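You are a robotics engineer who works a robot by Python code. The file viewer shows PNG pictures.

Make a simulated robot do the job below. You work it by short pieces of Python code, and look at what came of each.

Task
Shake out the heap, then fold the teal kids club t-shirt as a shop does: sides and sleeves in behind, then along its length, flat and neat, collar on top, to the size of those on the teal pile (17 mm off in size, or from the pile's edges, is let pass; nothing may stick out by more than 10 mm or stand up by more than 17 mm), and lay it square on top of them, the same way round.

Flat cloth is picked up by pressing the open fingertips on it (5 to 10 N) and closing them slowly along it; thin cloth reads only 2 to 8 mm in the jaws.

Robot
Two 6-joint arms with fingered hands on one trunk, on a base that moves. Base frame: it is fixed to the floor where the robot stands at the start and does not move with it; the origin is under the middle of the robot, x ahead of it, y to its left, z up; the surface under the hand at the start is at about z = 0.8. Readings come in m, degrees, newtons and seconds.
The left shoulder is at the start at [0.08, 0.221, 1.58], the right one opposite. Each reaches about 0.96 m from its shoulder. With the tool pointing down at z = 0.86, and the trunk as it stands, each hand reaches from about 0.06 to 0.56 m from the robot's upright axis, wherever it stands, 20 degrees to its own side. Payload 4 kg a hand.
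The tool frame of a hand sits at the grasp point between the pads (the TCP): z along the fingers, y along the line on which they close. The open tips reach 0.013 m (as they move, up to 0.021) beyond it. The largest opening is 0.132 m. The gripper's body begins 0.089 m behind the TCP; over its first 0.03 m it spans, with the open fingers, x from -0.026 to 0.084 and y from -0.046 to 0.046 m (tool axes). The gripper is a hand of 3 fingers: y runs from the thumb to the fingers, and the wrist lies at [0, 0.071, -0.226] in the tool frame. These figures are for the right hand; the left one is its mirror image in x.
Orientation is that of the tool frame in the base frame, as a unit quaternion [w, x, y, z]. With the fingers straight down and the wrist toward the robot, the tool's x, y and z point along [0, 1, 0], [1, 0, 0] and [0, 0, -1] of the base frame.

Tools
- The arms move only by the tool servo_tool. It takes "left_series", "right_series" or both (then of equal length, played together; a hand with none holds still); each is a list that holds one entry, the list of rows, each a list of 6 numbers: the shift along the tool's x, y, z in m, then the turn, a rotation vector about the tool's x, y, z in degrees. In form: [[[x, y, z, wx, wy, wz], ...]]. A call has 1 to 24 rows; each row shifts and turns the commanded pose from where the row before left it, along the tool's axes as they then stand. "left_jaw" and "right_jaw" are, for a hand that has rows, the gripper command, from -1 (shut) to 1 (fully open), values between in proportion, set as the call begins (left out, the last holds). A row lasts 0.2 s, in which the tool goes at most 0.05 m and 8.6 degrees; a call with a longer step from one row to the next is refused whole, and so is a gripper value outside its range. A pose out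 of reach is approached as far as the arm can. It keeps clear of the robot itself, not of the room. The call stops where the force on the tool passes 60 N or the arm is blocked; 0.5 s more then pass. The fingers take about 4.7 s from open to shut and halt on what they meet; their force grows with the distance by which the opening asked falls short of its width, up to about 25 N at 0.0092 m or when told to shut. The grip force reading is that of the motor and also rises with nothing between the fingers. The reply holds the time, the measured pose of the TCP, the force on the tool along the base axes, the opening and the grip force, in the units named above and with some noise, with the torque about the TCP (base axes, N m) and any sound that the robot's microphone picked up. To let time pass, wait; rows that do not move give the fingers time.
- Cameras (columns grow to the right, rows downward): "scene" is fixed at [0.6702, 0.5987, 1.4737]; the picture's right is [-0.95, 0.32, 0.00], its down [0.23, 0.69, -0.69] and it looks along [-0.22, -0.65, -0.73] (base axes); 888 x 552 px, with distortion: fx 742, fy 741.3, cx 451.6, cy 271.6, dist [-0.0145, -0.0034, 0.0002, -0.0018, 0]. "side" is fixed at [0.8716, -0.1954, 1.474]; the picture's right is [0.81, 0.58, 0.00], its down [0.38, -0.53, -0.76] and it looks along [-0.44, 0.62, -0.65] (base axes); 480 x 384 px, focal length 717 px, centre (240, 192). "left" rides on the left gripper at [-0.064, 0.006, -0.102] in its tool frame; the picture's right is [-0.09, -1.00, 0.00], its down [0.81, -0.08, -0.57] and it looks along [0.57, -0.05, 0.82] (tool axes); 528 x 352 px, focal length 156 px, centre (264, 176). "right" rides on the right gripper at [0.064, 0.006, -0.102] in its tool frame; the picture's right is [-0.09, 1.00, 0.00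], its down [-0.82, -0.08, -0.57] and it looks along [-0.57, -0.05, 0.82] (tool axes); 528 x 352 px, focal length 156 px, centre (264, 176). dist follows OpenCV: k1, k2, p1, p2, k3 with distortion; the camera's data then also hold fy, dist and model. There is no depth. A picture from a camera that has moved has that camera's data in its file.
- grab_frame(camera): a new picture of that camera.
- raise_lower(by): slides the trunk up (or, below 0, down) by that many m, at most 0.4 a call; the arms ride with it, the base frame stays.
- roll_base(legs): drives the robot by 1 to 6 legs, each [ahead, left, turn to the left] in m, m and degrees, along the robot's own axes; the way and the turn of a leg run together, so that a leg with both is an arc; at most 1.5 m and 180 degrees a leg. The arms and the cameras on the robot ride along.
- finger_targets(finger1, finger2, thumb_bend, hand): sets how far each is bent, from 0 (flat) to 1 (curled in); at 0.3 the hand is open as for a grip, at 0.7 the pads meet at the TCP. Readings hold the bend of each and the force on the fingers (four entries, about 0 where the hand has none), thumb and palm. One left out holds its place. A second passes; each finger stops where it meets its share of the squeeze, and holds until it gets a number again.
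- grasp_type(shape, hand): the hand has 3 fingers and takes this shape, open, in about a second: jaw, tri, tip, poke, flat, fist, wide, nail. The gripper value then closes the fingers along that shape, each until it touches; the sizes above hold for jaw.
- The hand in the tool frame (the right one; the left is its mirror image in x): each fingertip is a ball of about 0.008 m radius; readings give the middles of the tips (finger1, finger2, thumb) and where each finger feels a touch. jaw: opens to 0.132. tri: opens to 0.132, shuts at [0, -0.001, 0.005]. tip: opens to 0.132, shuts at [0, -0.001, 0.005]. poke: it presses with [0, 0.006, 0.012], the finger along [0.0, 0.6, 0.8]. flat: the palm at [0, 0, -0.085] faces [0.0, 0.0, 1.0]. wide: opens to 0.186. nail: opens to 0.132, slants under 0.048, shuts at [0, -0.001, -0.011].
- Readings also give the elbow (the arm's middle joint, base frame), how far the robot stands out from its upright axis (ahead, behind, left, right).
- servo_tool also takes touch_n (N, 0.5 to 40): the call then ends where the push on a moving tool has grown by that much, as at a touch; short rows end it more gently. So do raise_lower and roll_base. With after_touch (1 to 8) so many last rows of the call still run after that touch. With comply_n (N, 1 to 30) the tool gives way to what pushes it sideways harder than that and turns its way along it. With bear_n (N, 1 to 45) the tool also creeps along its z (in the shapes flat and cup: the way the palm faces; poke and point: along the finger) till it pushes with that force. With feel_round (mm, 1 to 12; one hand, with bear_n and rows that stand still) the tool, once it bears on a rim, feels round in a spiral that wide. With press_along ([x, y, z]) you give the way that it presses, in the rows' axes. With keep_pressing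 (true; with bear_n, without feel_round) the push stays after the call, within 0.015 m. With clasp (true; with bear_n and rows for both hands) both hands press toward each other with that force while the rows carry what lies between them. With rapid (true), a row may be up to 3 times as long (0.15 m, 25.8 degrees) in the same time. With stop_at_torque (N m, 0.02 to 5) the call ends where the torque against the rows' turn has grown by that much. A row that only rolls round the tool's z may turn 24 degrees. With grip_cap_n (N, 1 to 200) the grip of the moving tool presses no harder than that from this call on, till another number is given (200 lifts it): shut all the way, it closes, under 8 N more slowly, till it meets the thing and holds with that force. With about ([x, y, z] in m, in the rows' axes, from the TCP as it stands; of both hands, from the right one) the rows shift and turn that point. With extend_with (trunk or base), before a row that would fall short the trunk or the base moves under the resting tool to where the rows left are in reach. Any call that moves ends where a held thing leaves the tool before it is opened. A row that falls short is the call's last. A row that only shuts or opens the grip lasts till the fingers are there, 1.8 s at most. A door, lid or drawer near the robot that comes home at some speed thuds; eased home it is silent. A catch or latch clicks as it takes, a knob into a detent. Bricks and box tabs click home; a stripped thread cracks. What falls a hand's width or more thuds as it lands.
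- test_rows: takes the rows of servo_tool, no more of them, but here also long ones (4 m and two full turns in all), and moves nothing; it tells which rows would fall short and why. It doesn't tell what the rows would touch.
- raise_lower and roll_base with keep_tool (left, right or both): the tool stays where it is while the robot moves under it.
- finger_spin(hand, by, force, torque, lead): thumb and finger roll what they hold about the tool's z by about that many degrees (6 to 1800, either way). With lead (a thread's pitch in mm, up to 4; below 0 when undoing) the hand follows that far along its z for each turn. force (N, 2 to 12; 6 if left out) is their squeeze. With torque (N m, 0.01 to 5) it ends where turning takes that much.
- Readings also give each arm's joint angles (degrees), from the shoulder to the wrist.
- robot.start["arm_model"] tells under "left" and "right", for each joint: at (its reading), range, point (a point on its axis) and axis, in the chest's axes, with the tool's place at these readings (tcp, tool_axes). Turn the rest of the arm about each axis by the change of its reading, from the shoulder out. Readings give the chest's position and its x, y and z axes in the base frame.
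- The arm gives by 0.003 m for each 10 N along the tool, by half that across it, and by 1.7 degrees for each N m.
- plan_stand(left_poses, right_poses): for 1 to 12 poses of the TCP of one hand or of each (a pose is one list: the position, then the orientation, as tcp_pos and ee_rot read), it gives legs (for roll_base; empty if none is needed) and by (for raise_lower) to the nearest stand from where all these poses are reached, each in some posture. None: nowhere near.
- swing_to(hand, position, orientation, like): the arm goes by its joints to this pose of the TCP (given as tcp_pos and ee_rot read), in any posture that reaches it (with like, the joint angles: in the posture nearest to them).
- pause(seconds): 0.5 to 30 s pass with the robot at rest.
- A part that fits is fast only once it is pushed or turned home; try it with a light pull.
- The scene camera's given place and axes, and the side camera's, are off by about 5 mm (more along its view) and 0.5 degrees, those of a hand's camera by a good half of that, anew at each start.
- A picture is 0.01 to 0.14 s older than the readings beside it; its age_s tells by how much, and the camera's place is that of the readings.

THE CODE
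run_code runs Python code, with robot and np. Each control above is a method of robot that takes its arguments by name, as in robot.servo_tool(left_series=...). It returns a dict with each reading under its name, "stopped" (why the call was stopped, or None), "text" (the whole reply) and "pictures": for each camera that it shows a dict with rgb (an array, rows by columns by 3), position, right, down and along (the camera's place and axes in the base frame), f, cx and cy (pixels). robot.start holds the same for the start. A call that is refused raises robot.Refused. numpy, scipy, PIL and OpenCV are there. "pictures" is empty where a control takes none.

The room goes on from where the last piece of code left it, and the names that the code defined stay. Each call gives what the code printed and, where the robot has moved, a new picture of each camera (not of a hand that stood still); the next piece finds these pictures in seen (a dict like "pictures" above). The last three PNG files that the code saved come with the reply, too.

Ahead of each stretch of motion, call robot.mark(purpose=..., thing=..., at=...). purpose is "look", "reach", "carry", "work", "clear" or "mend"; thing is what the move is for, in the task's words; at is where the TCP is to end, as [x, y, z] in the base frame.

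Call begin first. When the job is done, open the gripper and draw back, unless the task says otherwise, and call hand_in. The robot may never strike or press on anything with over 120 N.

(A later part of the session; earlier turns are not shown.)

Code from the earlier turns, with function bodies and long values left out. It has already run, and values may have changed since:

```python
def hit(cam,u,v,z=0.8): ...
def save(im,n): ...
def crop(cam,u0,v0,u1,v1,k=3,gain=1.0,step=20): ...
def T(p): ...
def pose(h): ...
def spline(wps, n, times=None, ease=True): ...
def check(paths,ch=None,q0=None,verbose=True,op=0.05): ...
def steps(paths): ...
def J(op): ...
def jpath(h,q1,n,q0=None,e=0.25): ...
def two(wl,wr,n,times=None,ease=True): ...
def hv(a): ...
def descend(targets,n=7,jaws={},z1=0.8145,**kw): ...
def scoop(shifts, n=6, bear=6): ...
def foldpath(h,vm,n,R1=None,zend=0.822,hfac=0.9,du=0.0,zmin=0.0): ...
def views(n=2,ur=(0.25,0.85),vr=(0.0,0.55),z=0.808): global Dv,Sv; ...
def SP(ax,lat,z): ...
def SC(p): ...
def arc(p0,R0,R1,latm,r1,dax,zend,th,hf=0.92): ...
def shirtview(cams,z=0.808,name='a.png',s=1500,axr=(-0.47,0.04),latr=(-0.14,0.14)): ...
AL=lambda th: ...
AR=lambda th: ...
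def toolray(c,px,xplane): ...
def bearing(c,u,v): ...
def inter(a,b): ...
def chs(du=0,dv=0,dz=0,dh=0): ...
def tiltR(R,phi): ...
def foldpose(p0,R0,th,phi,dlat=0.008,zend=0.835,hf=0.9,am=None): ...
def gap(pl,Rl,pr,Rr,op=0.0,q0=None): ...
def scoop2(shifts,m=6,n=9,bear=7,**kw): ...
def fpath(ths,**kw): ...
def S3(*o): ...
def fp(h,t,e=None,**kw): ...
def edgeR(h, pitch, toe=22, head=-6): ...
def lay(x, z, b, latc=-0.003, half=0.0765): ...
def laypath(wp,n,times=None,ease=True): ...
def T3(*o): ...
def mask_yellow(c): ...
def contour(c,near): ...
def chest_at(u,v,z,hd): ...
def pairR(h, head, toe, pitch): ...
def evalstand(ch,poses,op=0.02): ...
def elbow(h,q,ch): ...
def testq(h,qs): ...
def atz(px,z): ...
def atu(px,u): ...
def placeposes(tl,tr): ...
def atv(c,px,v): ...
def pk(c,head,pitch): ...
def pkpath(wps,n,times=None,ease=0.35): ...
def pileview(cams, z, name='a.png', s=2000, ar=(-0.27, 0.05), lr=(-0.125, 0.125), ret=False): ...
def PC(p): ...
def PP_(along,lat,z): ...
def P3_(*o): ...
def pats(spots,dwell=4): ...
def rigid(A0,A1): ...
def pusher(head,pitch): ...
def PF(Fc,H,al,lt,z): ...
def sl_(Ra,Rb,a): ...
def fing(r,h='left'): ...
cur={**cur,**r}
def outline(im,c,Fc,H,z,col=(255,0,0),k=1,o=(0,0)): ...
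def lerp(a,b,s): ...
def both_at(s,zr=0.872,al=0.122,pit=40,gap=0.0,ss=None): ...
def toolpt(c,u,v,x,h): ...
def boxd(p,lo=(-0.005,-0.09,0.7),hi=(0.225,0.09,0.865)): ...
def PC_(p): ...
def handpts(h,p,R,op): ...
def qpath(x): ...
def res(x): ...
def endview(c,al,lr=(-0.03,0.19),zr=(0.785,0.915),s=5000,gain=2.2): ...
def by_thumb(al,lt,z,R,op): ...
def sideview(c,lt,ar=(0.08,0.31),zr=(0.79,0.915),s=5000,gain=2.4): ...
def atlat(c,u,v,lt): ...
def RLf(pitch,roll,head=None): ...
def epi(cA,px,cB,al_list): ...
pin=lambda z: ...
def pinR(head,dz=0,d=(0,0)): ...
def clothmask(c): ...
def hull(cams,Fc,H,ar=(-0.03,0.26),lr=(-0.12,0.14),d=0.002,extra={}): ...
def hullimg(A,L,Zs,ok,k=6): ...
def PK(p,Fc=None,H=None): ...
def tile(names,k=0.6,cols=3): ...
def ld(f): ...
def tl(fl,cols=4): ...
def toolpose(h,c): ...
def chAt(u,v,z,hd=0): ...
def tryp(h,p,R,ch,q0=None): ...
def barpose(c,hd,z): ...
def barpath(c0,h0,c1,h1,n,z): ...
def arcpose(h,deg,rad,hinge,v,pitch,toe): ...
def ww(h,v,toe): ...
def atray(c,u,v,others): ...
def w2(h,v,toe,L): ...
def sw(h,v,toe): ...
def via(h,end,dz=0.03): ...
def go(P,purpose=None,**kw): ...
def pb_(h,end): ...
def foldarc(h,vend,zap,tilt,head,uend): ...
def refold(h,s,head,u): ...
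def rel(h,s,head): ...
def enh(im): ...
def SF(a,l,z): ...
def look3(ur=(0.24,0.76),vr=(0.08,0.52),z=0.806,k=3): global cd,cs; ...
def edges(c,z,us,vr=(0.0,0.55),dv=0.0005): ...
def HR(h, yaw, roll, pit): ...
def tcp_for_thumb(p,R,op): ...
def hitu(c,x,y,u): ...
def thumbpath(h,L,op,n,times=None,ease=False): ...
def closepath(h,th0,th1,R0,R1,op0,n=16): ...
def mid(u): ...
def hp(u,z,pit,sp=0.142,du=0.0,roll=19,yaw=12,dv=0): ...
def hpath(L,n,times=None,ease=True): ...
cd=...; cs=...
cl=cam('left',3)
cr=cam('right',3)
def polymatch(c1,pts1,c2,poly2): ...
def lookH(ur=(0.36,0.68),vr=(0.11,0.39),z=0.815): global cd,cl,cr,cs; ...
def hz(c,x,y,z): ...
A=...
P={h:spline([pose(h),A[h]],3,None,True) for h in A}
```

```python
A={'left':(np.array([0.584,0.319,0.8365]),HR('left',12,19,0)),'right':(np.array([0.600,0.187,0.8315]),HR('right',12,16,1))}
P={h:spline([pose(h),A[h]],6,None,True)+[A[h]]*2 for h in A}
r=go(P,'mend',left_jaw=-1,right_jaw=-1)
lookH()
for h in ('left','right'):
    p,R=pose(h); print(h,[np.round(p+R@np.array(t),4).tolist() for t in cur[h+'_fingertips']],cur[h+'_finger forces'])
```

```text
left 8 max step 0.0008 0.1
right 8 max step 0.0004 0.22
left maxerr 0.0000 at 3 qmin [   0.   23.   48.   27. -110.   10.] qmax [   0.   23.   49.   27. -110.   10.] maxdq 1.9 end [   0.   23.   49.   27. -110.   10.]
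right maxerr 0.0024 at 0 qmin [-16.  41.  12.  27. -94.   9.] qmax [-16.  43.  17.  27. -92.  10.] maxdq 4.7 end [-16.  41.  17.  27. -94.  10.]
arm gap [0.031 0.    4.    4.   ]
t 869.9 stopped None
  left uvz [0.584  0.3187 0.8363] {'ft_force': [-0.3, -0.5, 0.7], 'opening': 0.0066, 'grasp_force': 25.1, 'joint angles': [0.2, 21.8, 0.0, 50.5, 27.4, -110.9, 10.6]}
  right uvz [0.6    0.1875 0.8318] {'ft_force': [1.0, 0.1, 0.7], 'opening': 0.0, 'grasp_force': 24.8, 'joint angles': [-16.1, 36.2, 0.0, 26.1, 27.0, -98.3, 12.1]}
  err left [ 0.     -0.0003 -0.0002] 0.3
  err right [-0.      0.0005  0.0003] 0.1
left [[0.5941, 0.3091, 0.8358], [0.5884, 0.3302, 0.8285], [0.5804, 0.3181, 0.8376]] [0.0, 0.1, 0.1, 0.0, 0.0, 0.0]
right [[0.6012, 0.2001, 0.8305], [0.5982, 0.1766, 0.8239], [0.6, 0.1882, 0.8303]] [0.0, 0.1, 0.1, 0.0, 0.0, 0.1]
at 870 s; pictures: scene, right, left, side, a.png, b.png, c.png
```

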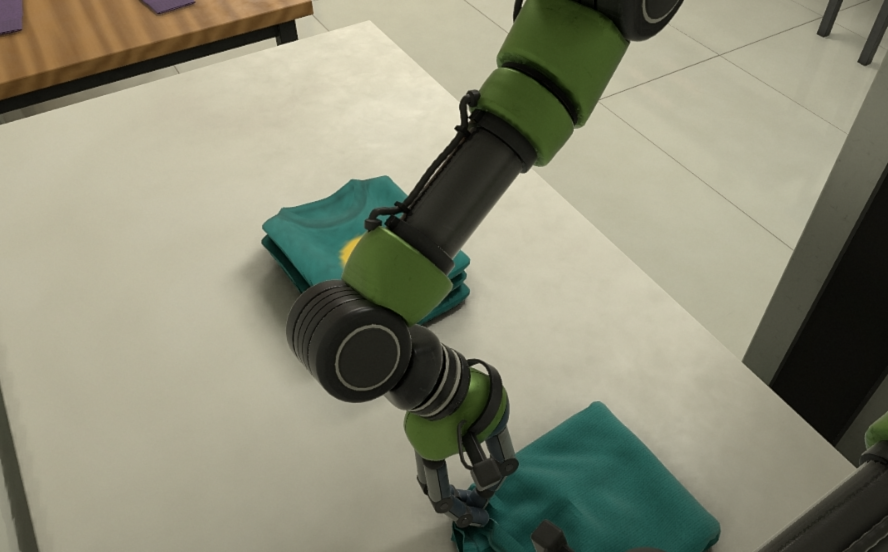

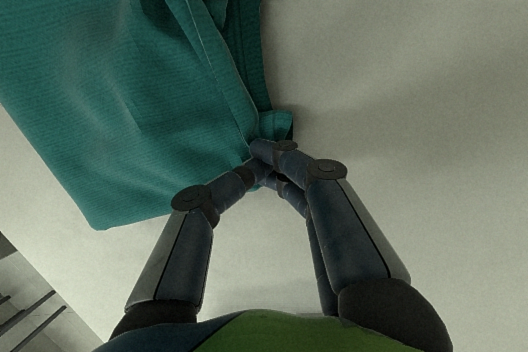

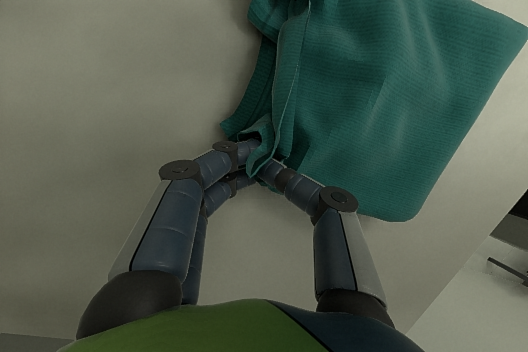

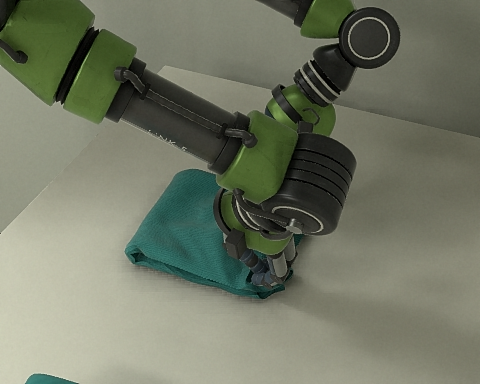

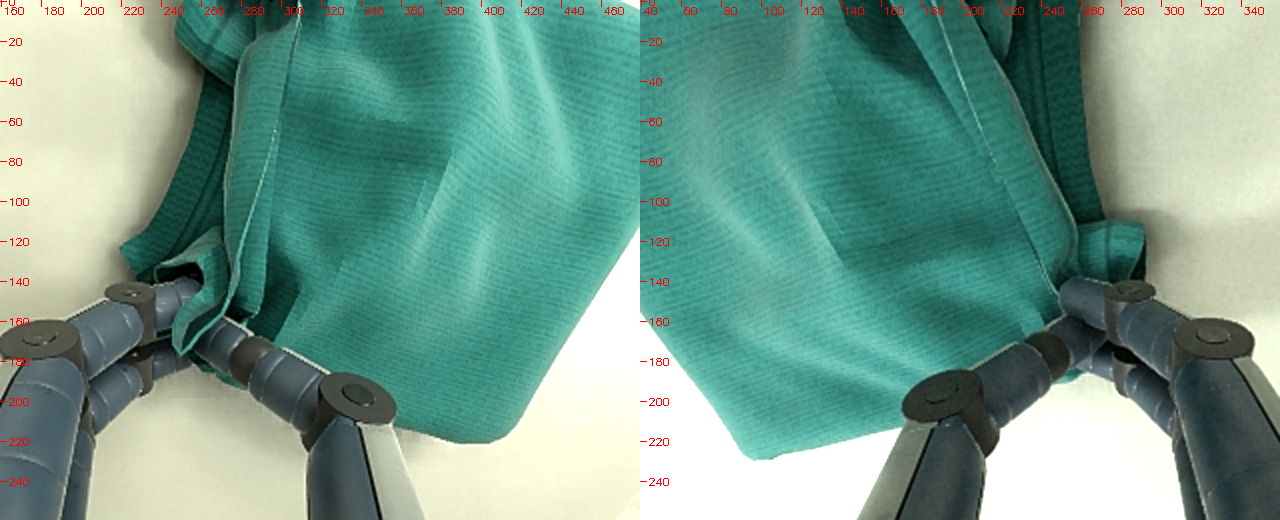

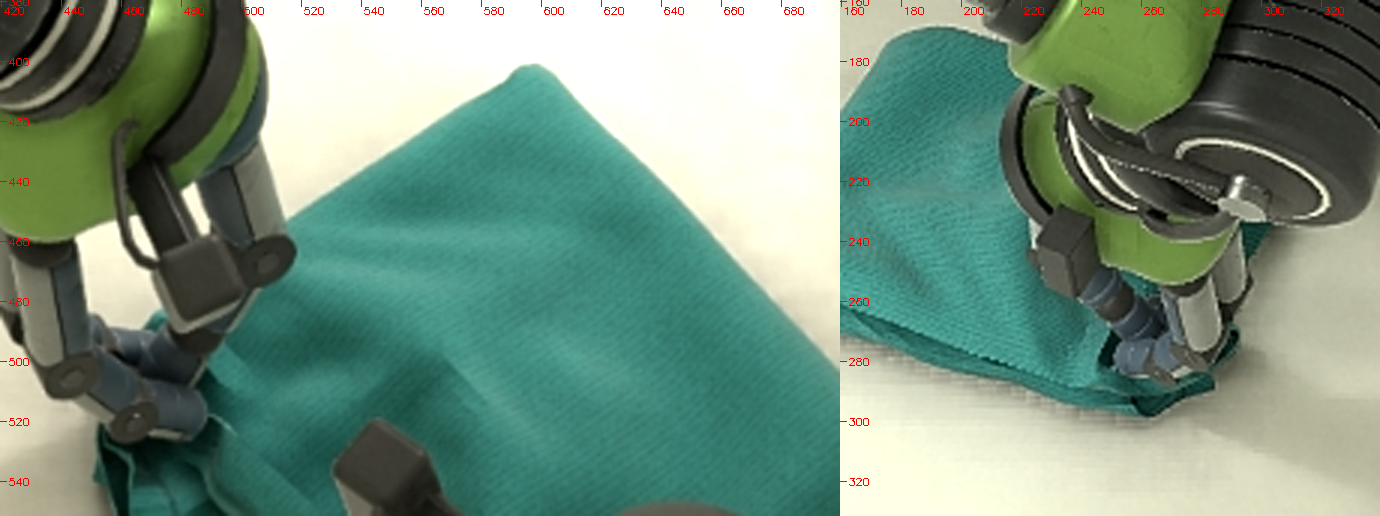

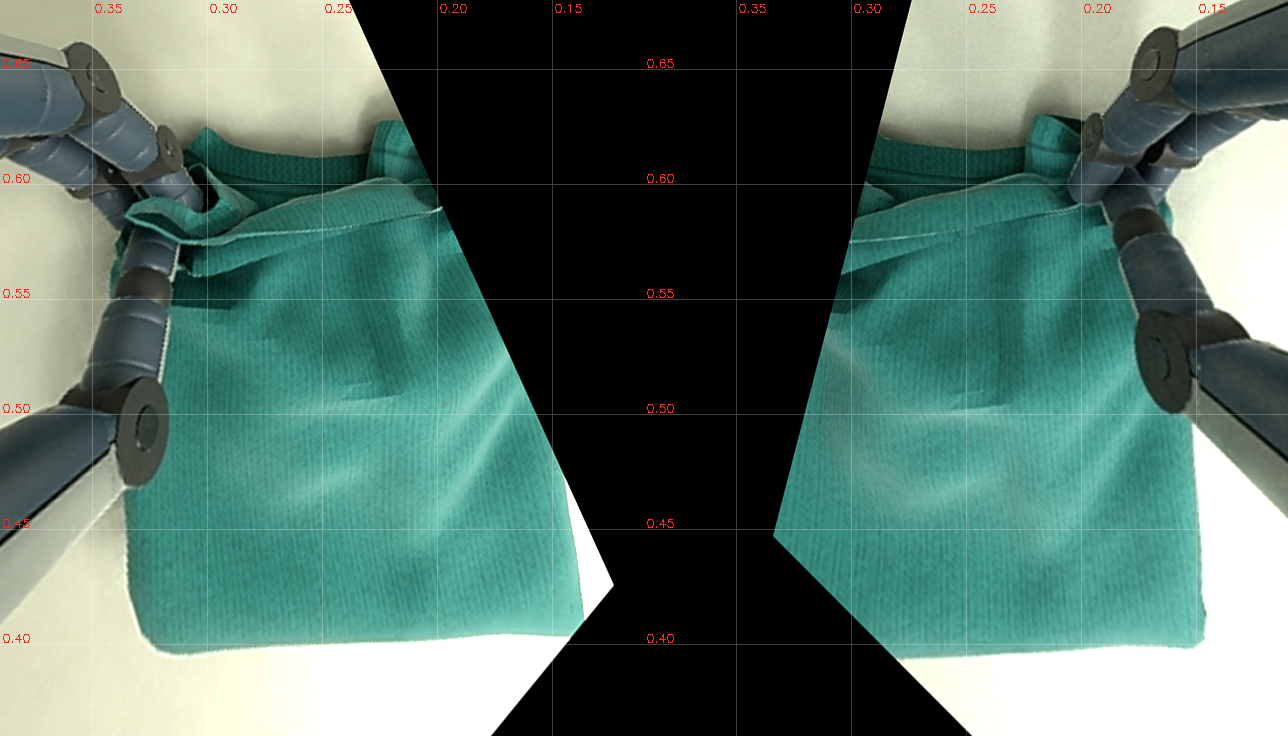

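```python
save(crop(cr,200,70,330,210,7,2.3,10),'a.png')
save(np.hstack([crop(cs,430,460,540,552,7,1.9,10),crop(cd,225,235,305,327,7,1.9,10)]),'b.png')
save(crop(cl,210,0,340,200,5,2.3,10),'c.png')
print(cur['right_fingertips'],cur.get('right_touch'),[k for k in cur if k.startswith('right')])
```

```text
[[0.0118, -0.0003, 0.0047], [-0.0128, -0.0001, 0.0046], [0.0002, 0.0, 0.0016]] [[0.0134, 0.0382, 0.0136], [-0.0111, 0.038, 0.0144], None] ['right_tcp_pos', 'right_ee_rot', 'right_ft_force', 'right_moment', 'right_opening', 'right_grasp_force', 'right_shape', 'right_bend', 'right_finger forces', 'right_fingertips', 'right_joint angles', 'right_elbow', "right joints allow a turn about the tool's z of", 'right_mean force', 'right_touch', 'right hand out of reach, approached as far as the arm can']
at 870 s; pictures: a.png, b.png, c.png
```

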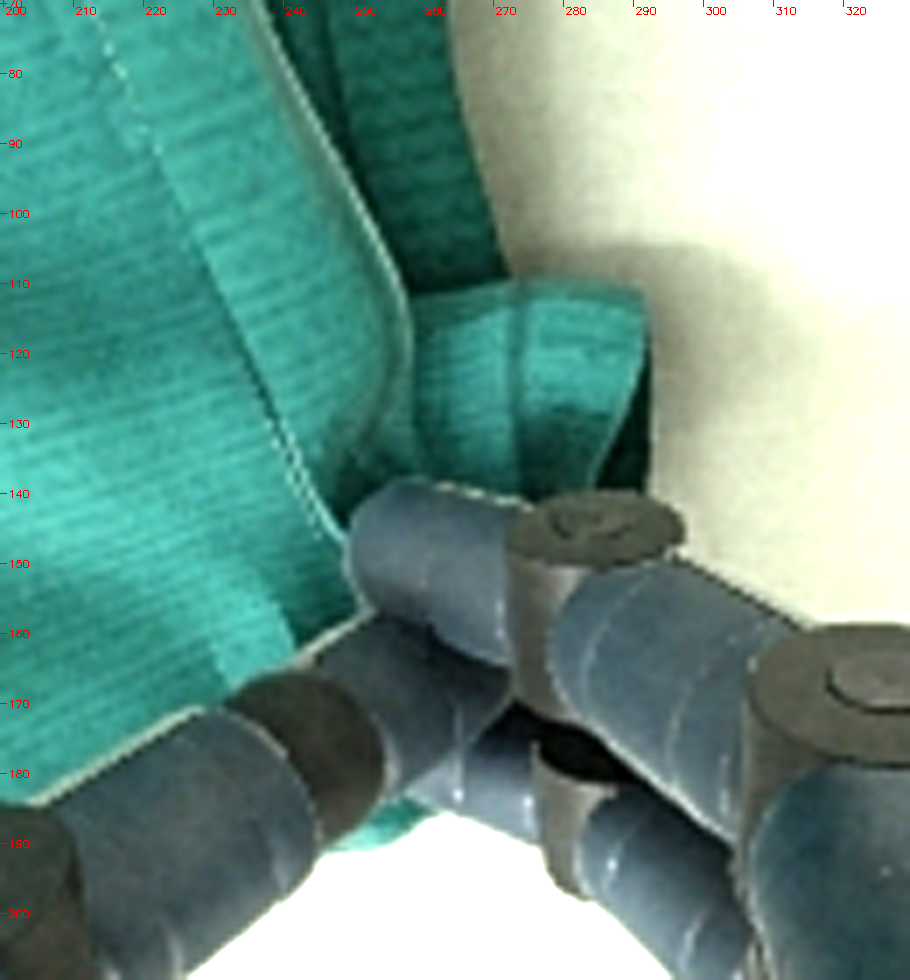

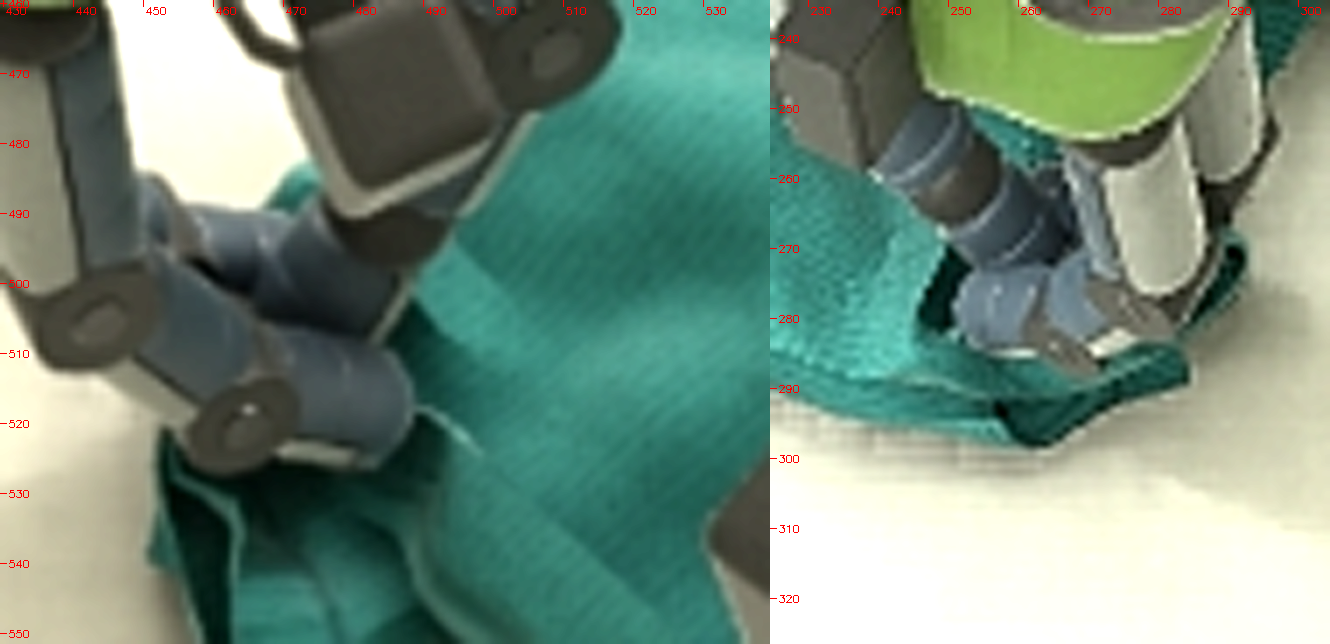

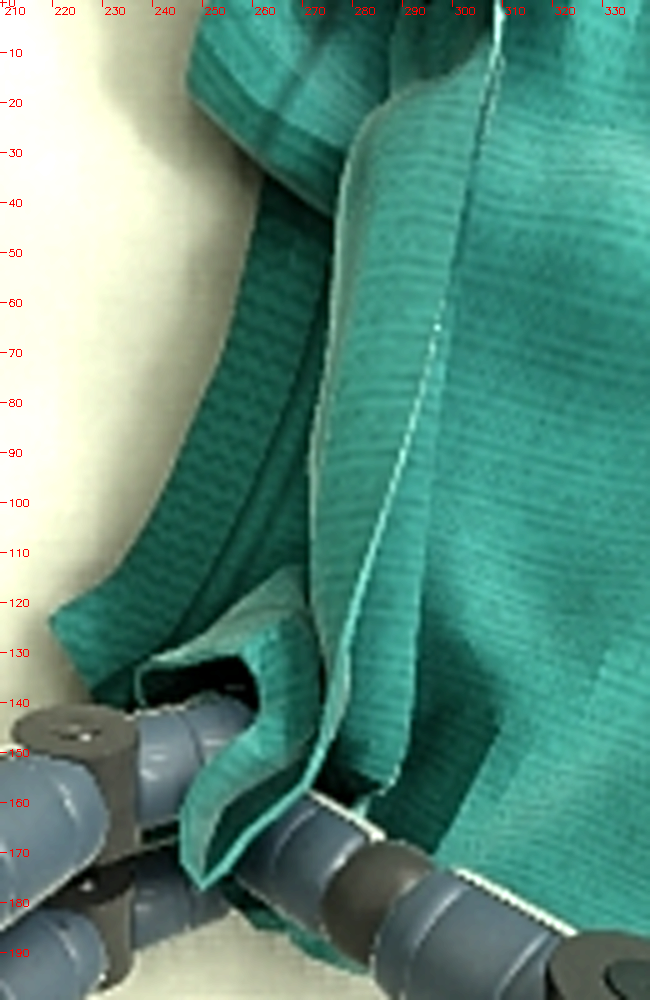

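```python
A={'left':(np.array([0.582,0.319,0.850]),HR('left',12,19,4)),'right':(np.array([0.598,0.189,0.840]),HR('right',12,16,4))}
P={h:spline([pose(h),A[h]],4,None,True)+[A[h]]*4 for h in A}
r=go(P,'mend',right_jaw=J(0.038))
lookH()
def tips():
    for h in ('left','right'):
        p,R=pose(h); print(h,[np.round(p+R@np.array(t),4).tolist() for t in cur[h+'_fingertips']],cur[h+'_finger forces'])
tips()
save(np.hstack([crop(cr,180,40,330,210,5,2.1,10),crop(cl,210,0,340,170,5,2.3,10)]),'a.png')
save(np.hstack([crop(cs,430,460,540,552,7,1.9,10),crop(cd,225,235,305,327,7,1.9,10)]),'b.png')
```

```text
left 8 max step 0.0042 1.26
right 8 max step 0.0026 0.92
left maxerr 0.0000 at 0 qmin [   0.   18.   51.   27. -112.   10.] qmax [   0.   22.   59.   27. -111.   11.] maxdq 3.6 end [   0.   18.   59.   27. -112.   11.]
right maxerr 0.0000 at 2 qmin [ -16.   31.   24.   27. -101.   12.] qmax [-16.  37.  38.  27. -97.  14.] maxdq 6.2 end [ -16.   31.   38.   27. -101.   14.]
arm gap [0.031 3.    4.    4.   ]
t 872.6 stopped None
  left uvz [0.5822 0.3191 0.8498] {'ft_force': [0.0, -0.3, 0.6], 'opening': 0.0061, 'grasp_force': 24.3, 'joint angles': [0.1, 17.0, 0.0, 60.8, 27.7, -112.3, 11.9]}
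  right uvz [0.5984 0.1892 0.8391] {'ft_force': [0.7, 0.1, 0.6], 'opening': 0.037, 'grasp_force': 0.1, 'joint angles': [-16.5, 29.6, 0.0, 39.8, 27.2, -101.9, 14.7]}
  err left [ 0.0002  0.0001 -0.0002] 0.5
  err right [ 0.0004  0.0002 -0.0009] 0.1
left [[0.5923, 0.3096, 0.8499], [0.587, 0.3307, 0.8424], [0.5785, 0.3185, 0.8508]] [0.0, 0.1, 0.0, 0.0, 0.0, 0.0]
right [[0.6262, 0.1984, 0.8382], [0.6236, 0.1764, 0.8308], [0.5709, 0.1934, 0.8352]] [0.0, 0.1, 0.0, 0.0, 0.1, 0.0]
at 873 s; pictures: scene, right, left, side, c.png, a.png, b.png
```

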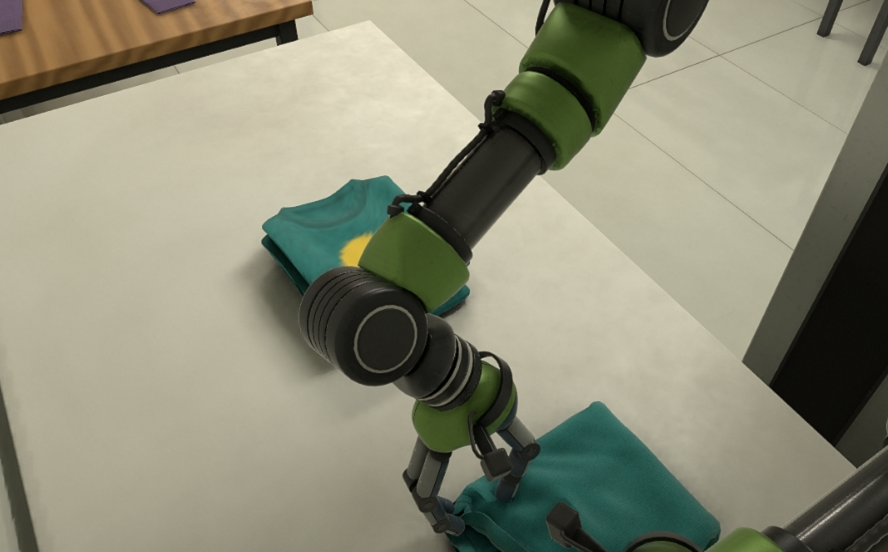

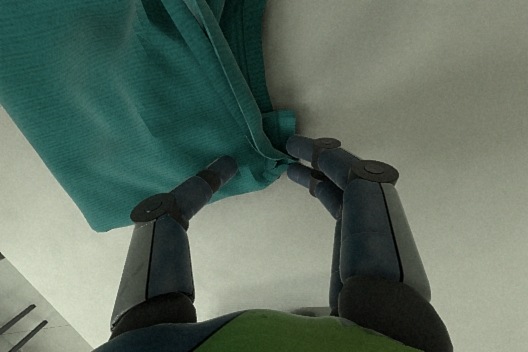

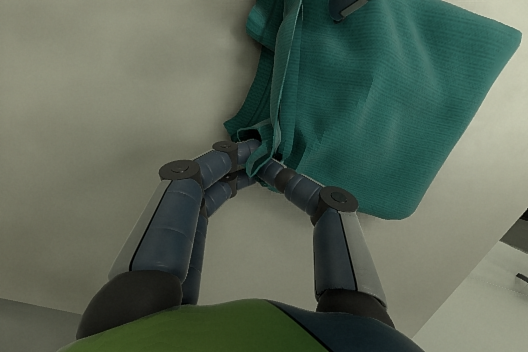

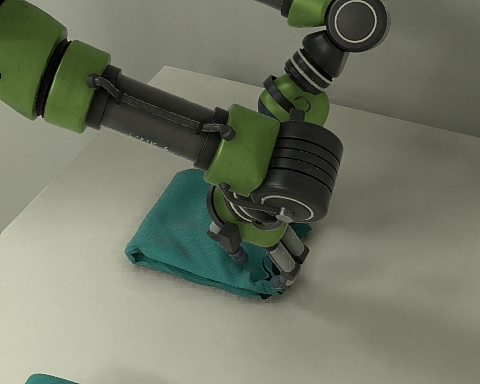

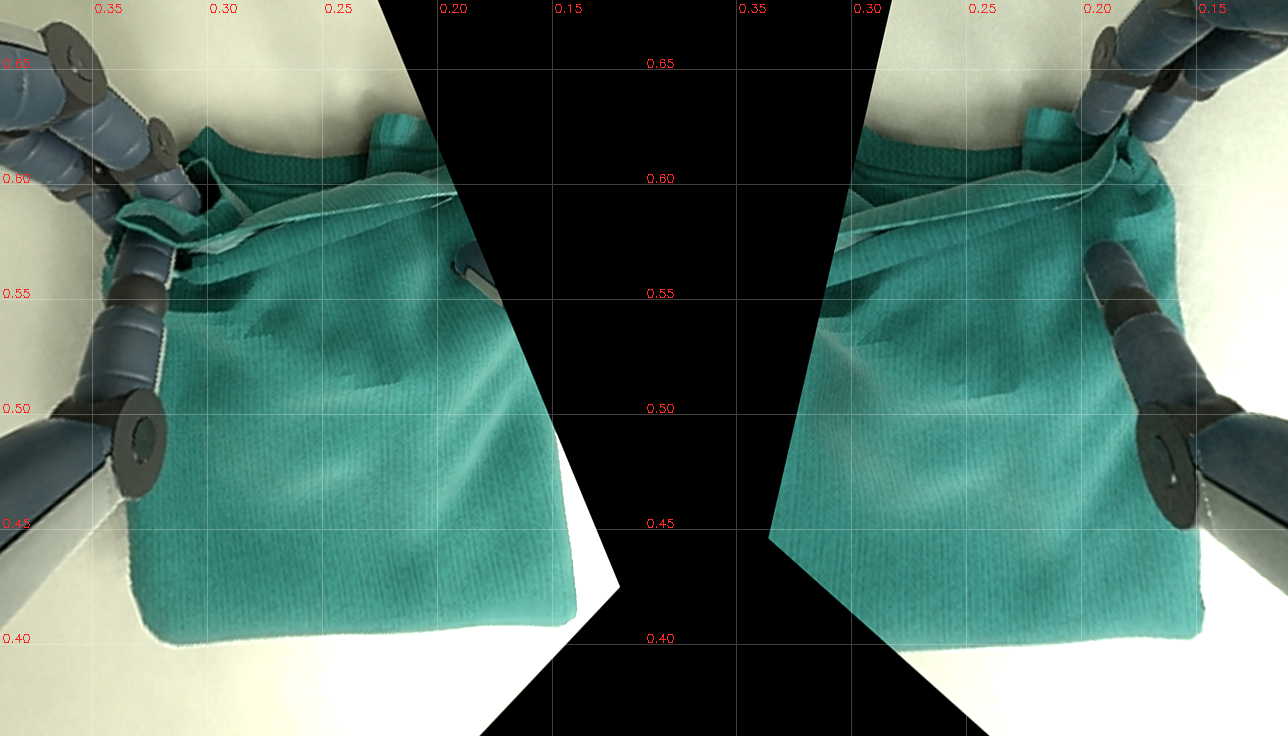

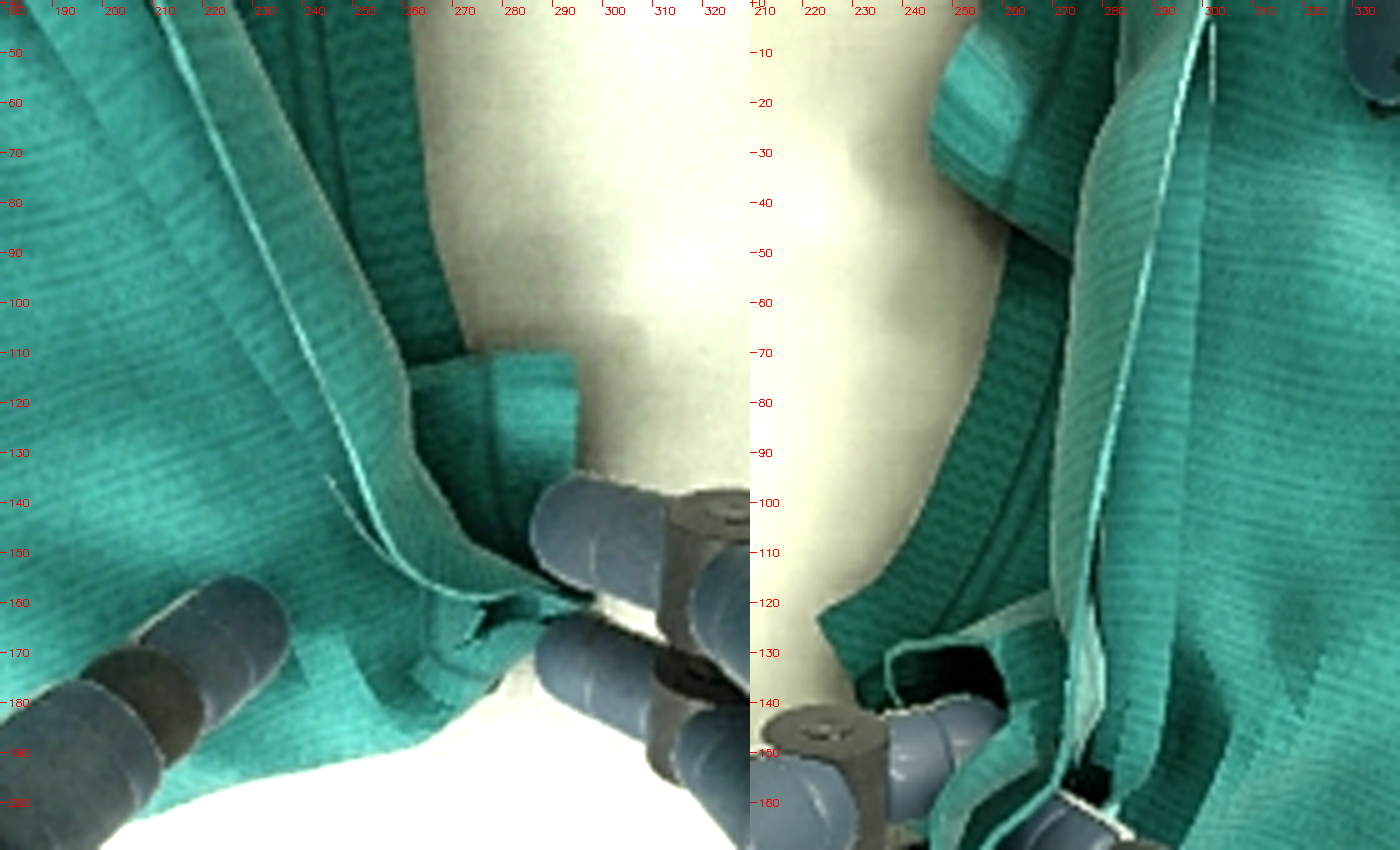

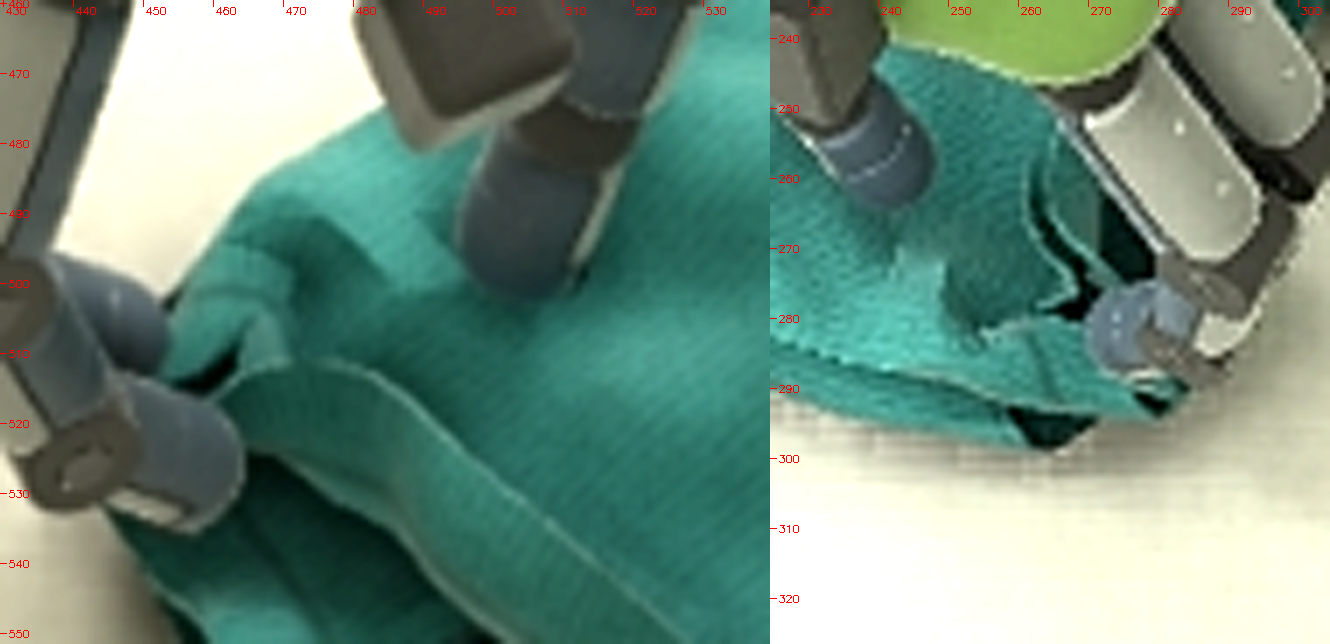

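```python
print(T3((cr,258,152),(cs,480,513),(cd,264,265)))
print(T3((cr,250,130),(cs,490,521)),T3((cr,268,159),(cs,470,511),(cd,268,272)))
A={'left':(np.array([0.580,0.316,0.862]),HR('left',12,24,8)),'right':(np.array([0.605,0.204,0.831]),HR('right',12,17,6))}
P={h:spline([pose(h),A[h]],5,None,True) for h in A}
steps(P);check(P,op=0.02)
```

```text
(array([0.599 , 0.1982, 0.8307]), [1.0, 0.2, 0.6])
(array([0.5985, 0.2152, 0.8449]), [1.3, 1.0]) (array([0.606 , 0.1909, 0.8288]), [1.8, 0.9, 1.6])
left 5 max step 0.0034 1.7
right 5 max step 0.0048 0.61
left maxerr 0.0000 at 0 qmin [   0.   14.   60.   28. -112.    8.] qmax [   2.   17.   66.   30. -112.   11.] maxdq 1.8 end [   2.   14.   66.   30. -112.    8.]
right maxerr 0.0000 at 2 qmin [ -18.   31.   31.   27. -100.   12.] qmax [-17.  33.  36.  28. -95.  14.] maxdq 3.7 end [-18.  33.  31.  28. -95.  12.]
arm gap [0.032 0.    4.    4.   ]
at 873 s; pictures: none, as the robot has not moved
```

```python
A={'left':(np.array([0.580,0.316,0.864]),HR('left',12,22,9)),'right':(np.array([0.605,0.208,0.831]),HR('right',10,15,6))}
P={h:spline([pose(h),A[h]],5,None,True) for h in A}
r=go(P,'mend',right_jaw=J(0.023))
lookH(); tips()
save(np.hstack([crop(cr,180,40,330,210,5,2.1,10),crop(cl,210,0,340,170,5,2.3,10)]),'a.png')
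save(np.hstack([crop(cs,430,460,540,552,7,1.9,10),crop(cd,225,235,305,327,7,1.9,10)]),'b.png')
```

```text
left 5 max step 0.0039 1.58
right 5 max step 0.0057 0.91
left maxerr 0.0000 at 2 qmin [   0.   13.   61.   28. -112.    9.] qmax [   1.   17.   68.   29. -112.   11.] maxdq 2.4 end [   1.   13.   68.   29. -112.    9.]
right maxerr 0.0000 at 2 qmin [ -19.   31.   31.   26. -100.   13.] qmax [-17.  34.  36.  27. -95.  14.] maxdq 3.7 end [-19.  34.  31.  26. -95.  13.]
arm gap [0.027 2.    4.    4.   ]
t 874.2 stopped None
  left uvz [0.5801 0.3162 0.8641] {'ft_force': [-0.1, -0.3, 0.3], 'opening': 0.0061, 'grasp_force': 25.0, 'joint angles': [0.7, 12.3, 0.0, 69.7, 28.9, -111.9, 9.9]}
  right uvz [0.6045 0.208  0.831 ] {'ft_force': [1.0, -0.3, 0.1], 'opening': 0.0222, 'grasp_force': 0.0, 'joint angles': [-19.1, 32.6, 0.0, 33.8, 25.6, -96.8, 13.4]}
  err left [0.0001 0.0002 0.0001] 0.1
  err right [-0.0005  0.      0.    ] 0.3
left [[0.5901, 0.3067, 0.8655], [0.5858, 0.3275, 0.8567], [0.5764, 0.3157, 0.8648]] [0.1, 0.0, 0.1, 0.0, 0.0, 0.0]
right [[0.6247, 0.2193, 0.8297], [0.6229, 0.1964, 0.8234], [0.5848, 0.211, 0.8259]] [0.0, 0.1, 0.0, 0.1, 0.1, 0.0]
at 874 s; pictures: scene, right, left, side, c.png, a.png, b.png
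```

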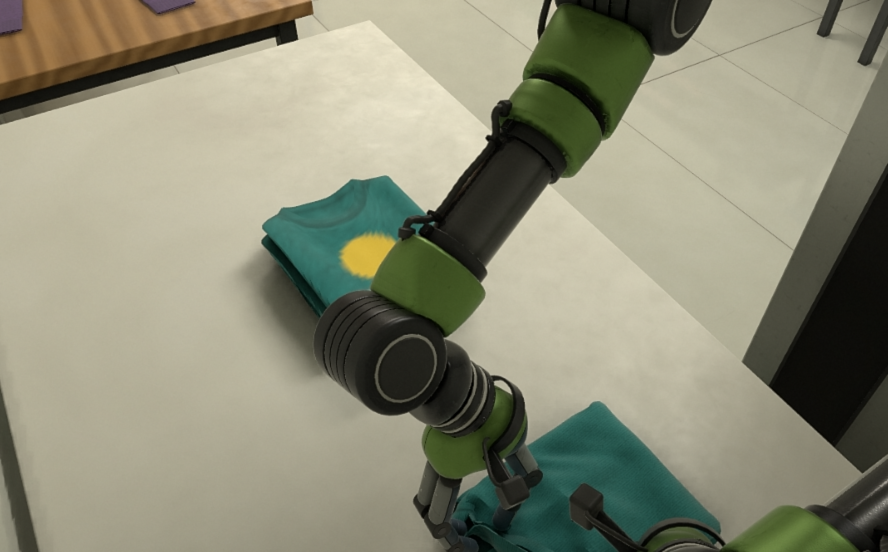

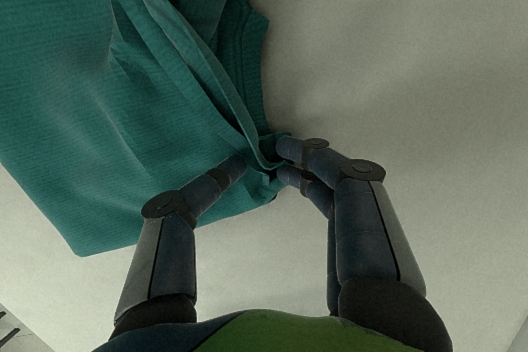

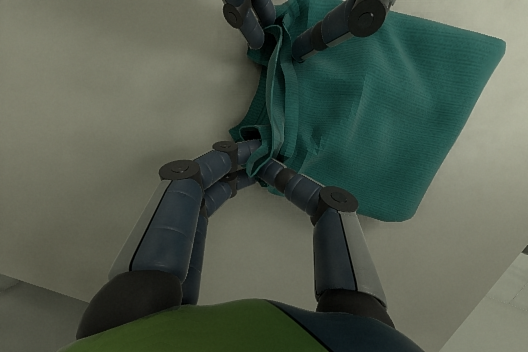

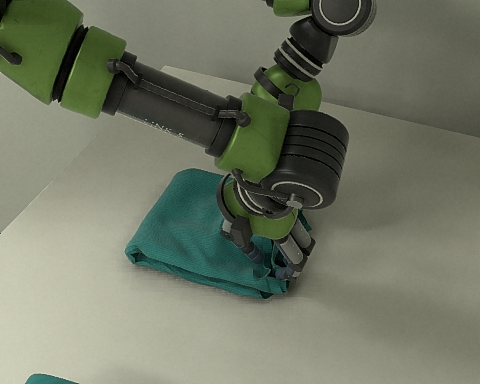

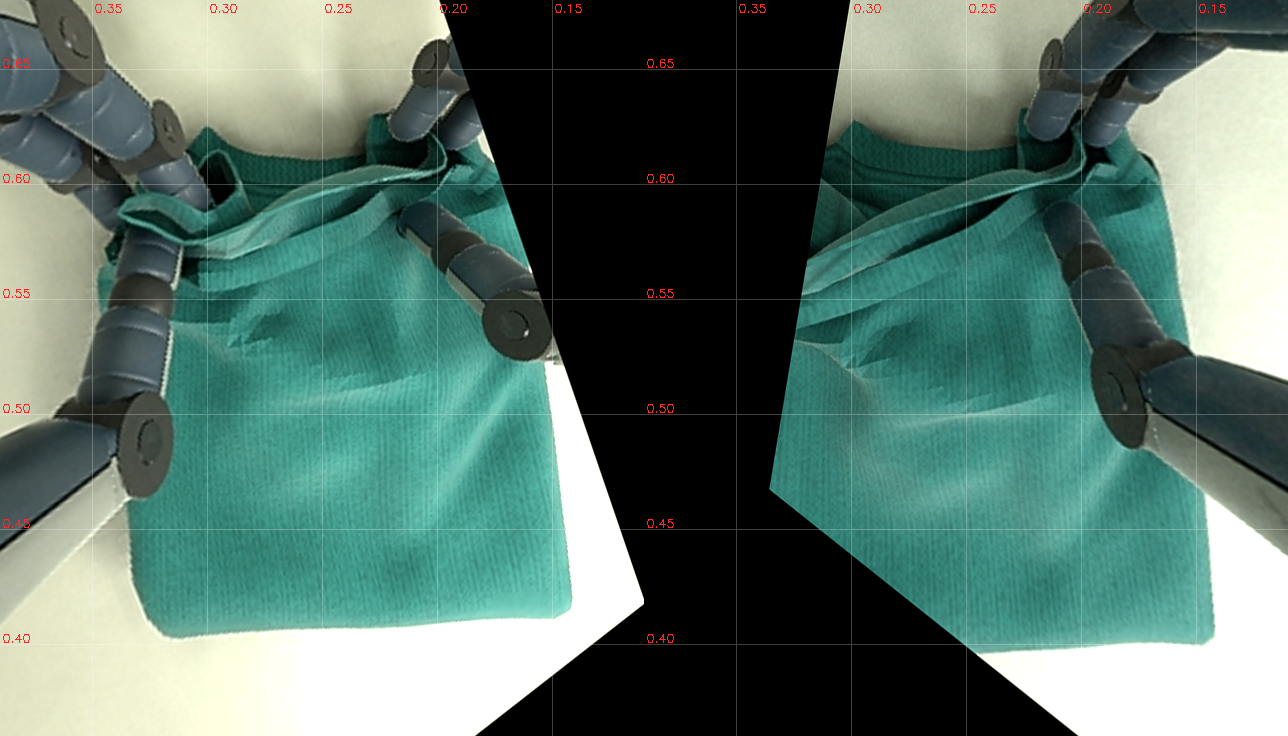

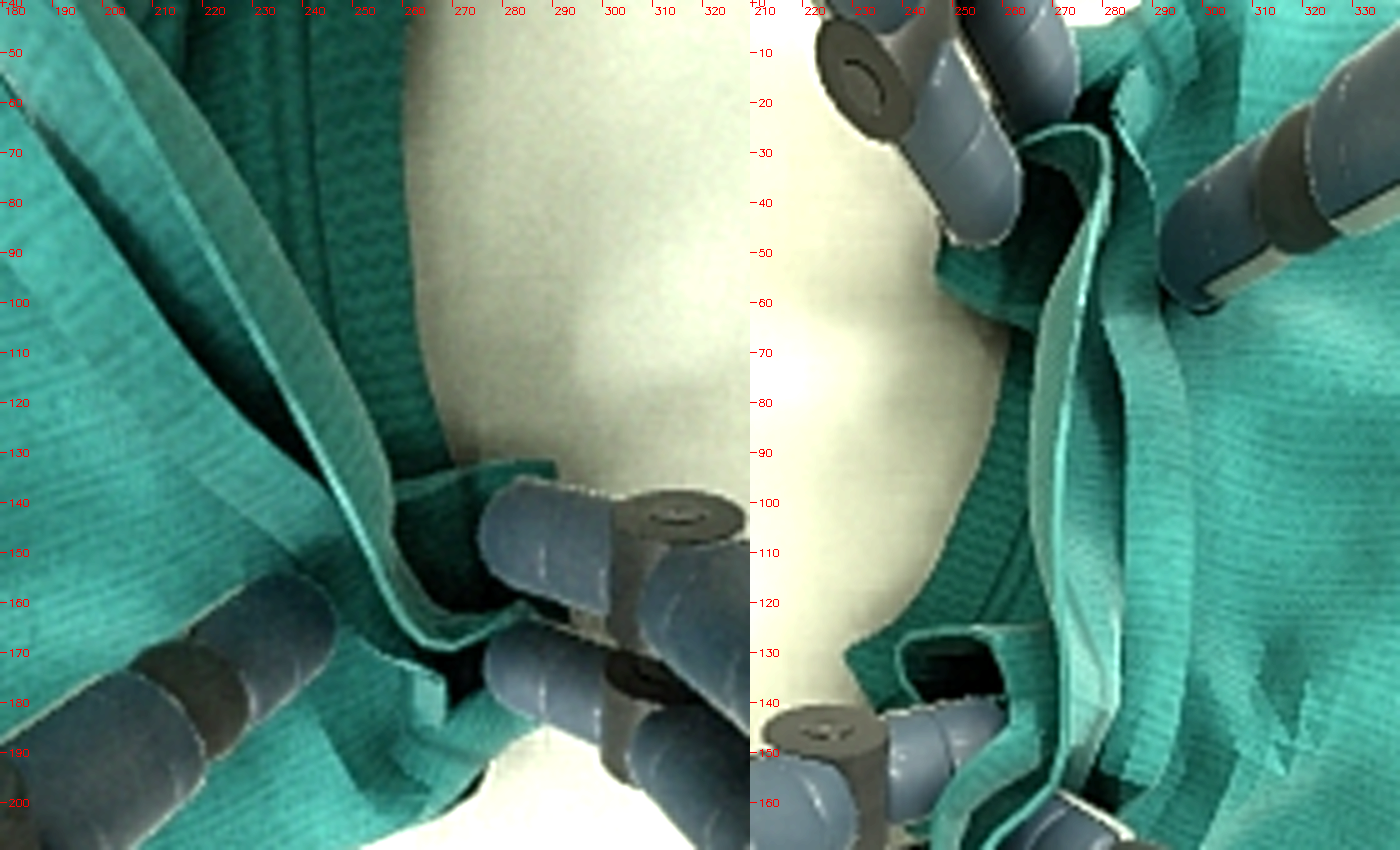

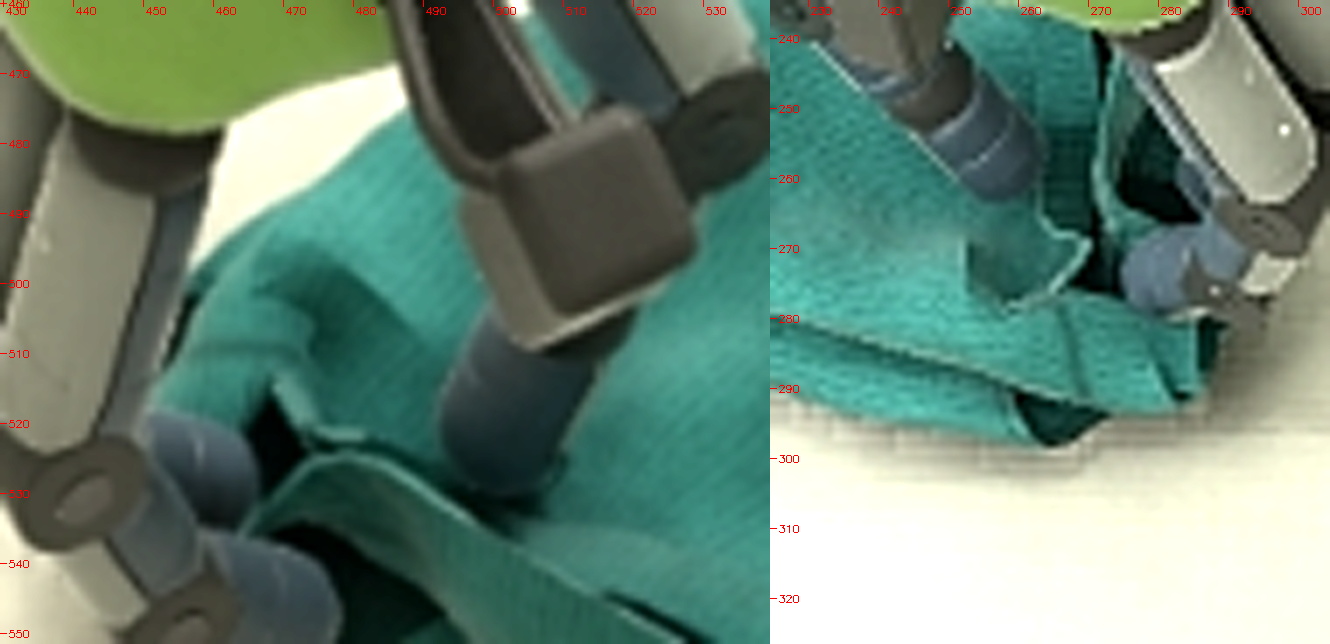

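```python
p,R=pose('right')
A={'right':(np.array([0.6045,0.209,0.830]),R)}
P={h:spline([pose(h),A[h]],3,None,True)+[A[h]]*3 for h in A}
r=go(P,'mend',right_jaw=-1)
lookH(); tips()
save(np.hstack([crop(cr,180,40,330,210,5,2.1,10),crop(cl,210,0,340,170,5,2.3,10)]),'a.png')
save(np.hstack([crop(cs,430,460,540,552,7,1.9,10),crop(cd,225,235,305,327,7,1.9,10)]),'b.png')
print(cur['right_fingertips'])
```

```text
right 6 max step 0.0006 0.0
right maxerr 0.0000 at 2 qmin [-19.  35.  29.  26. -95.  12.] qmax [-19.  35.  30.  26. -95.  13.] maxdq 4.2 end [-19.  35.  29.  26. -95.  12.]
arm gap [0.029 2.    4.    4.   ]
t 876.9 stopped None
  left uvz [0.58   0.3164 0.8641] {'ft_force': [-0.4, -0.6, 0.0], 'opening': 0.0061, 'grasp_force': 24.7, 'joint angles': [0.8, 12.3, 0.0, 69.8, 28.9, -112.0, 9.9]}
  right uvz [0.6045 0.2086 0.8303] {'ft_force': [0.7, 0.0, 0.3], 'opening': 0.0, 'grasp_force': 25.3, 'joint angles': [-19.1, 32.8, 0.0, 33.2, 25.6, -96.5, 13.3]}
  err right [ 0.     -0.0004  0.0003] 0.2
left [[0.5899, 0.3068, 0.8655], [0.5856, 0.3276, 0.8567], [0.5762, 0.3159, 0.8648]] [0.0, 0.0, 0.0, 0.0, 0.0, 0.0]
right [[0.6098, 0.2213, 0.828], [0.6066, 0.1977, 0.8234], [0.6042, 0.2096, 0.8264]] [0.0, 0.0, 0.0, 0.0, 0.1, 0.0]
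[[0.012, 0.004, 0.006], [-0.0121, 0.0026, 0.0039], [-0.0001, -0.0006, 0.004]]
at 877 s; pictures: scene, right, side, c.png, a.png, b.png
```

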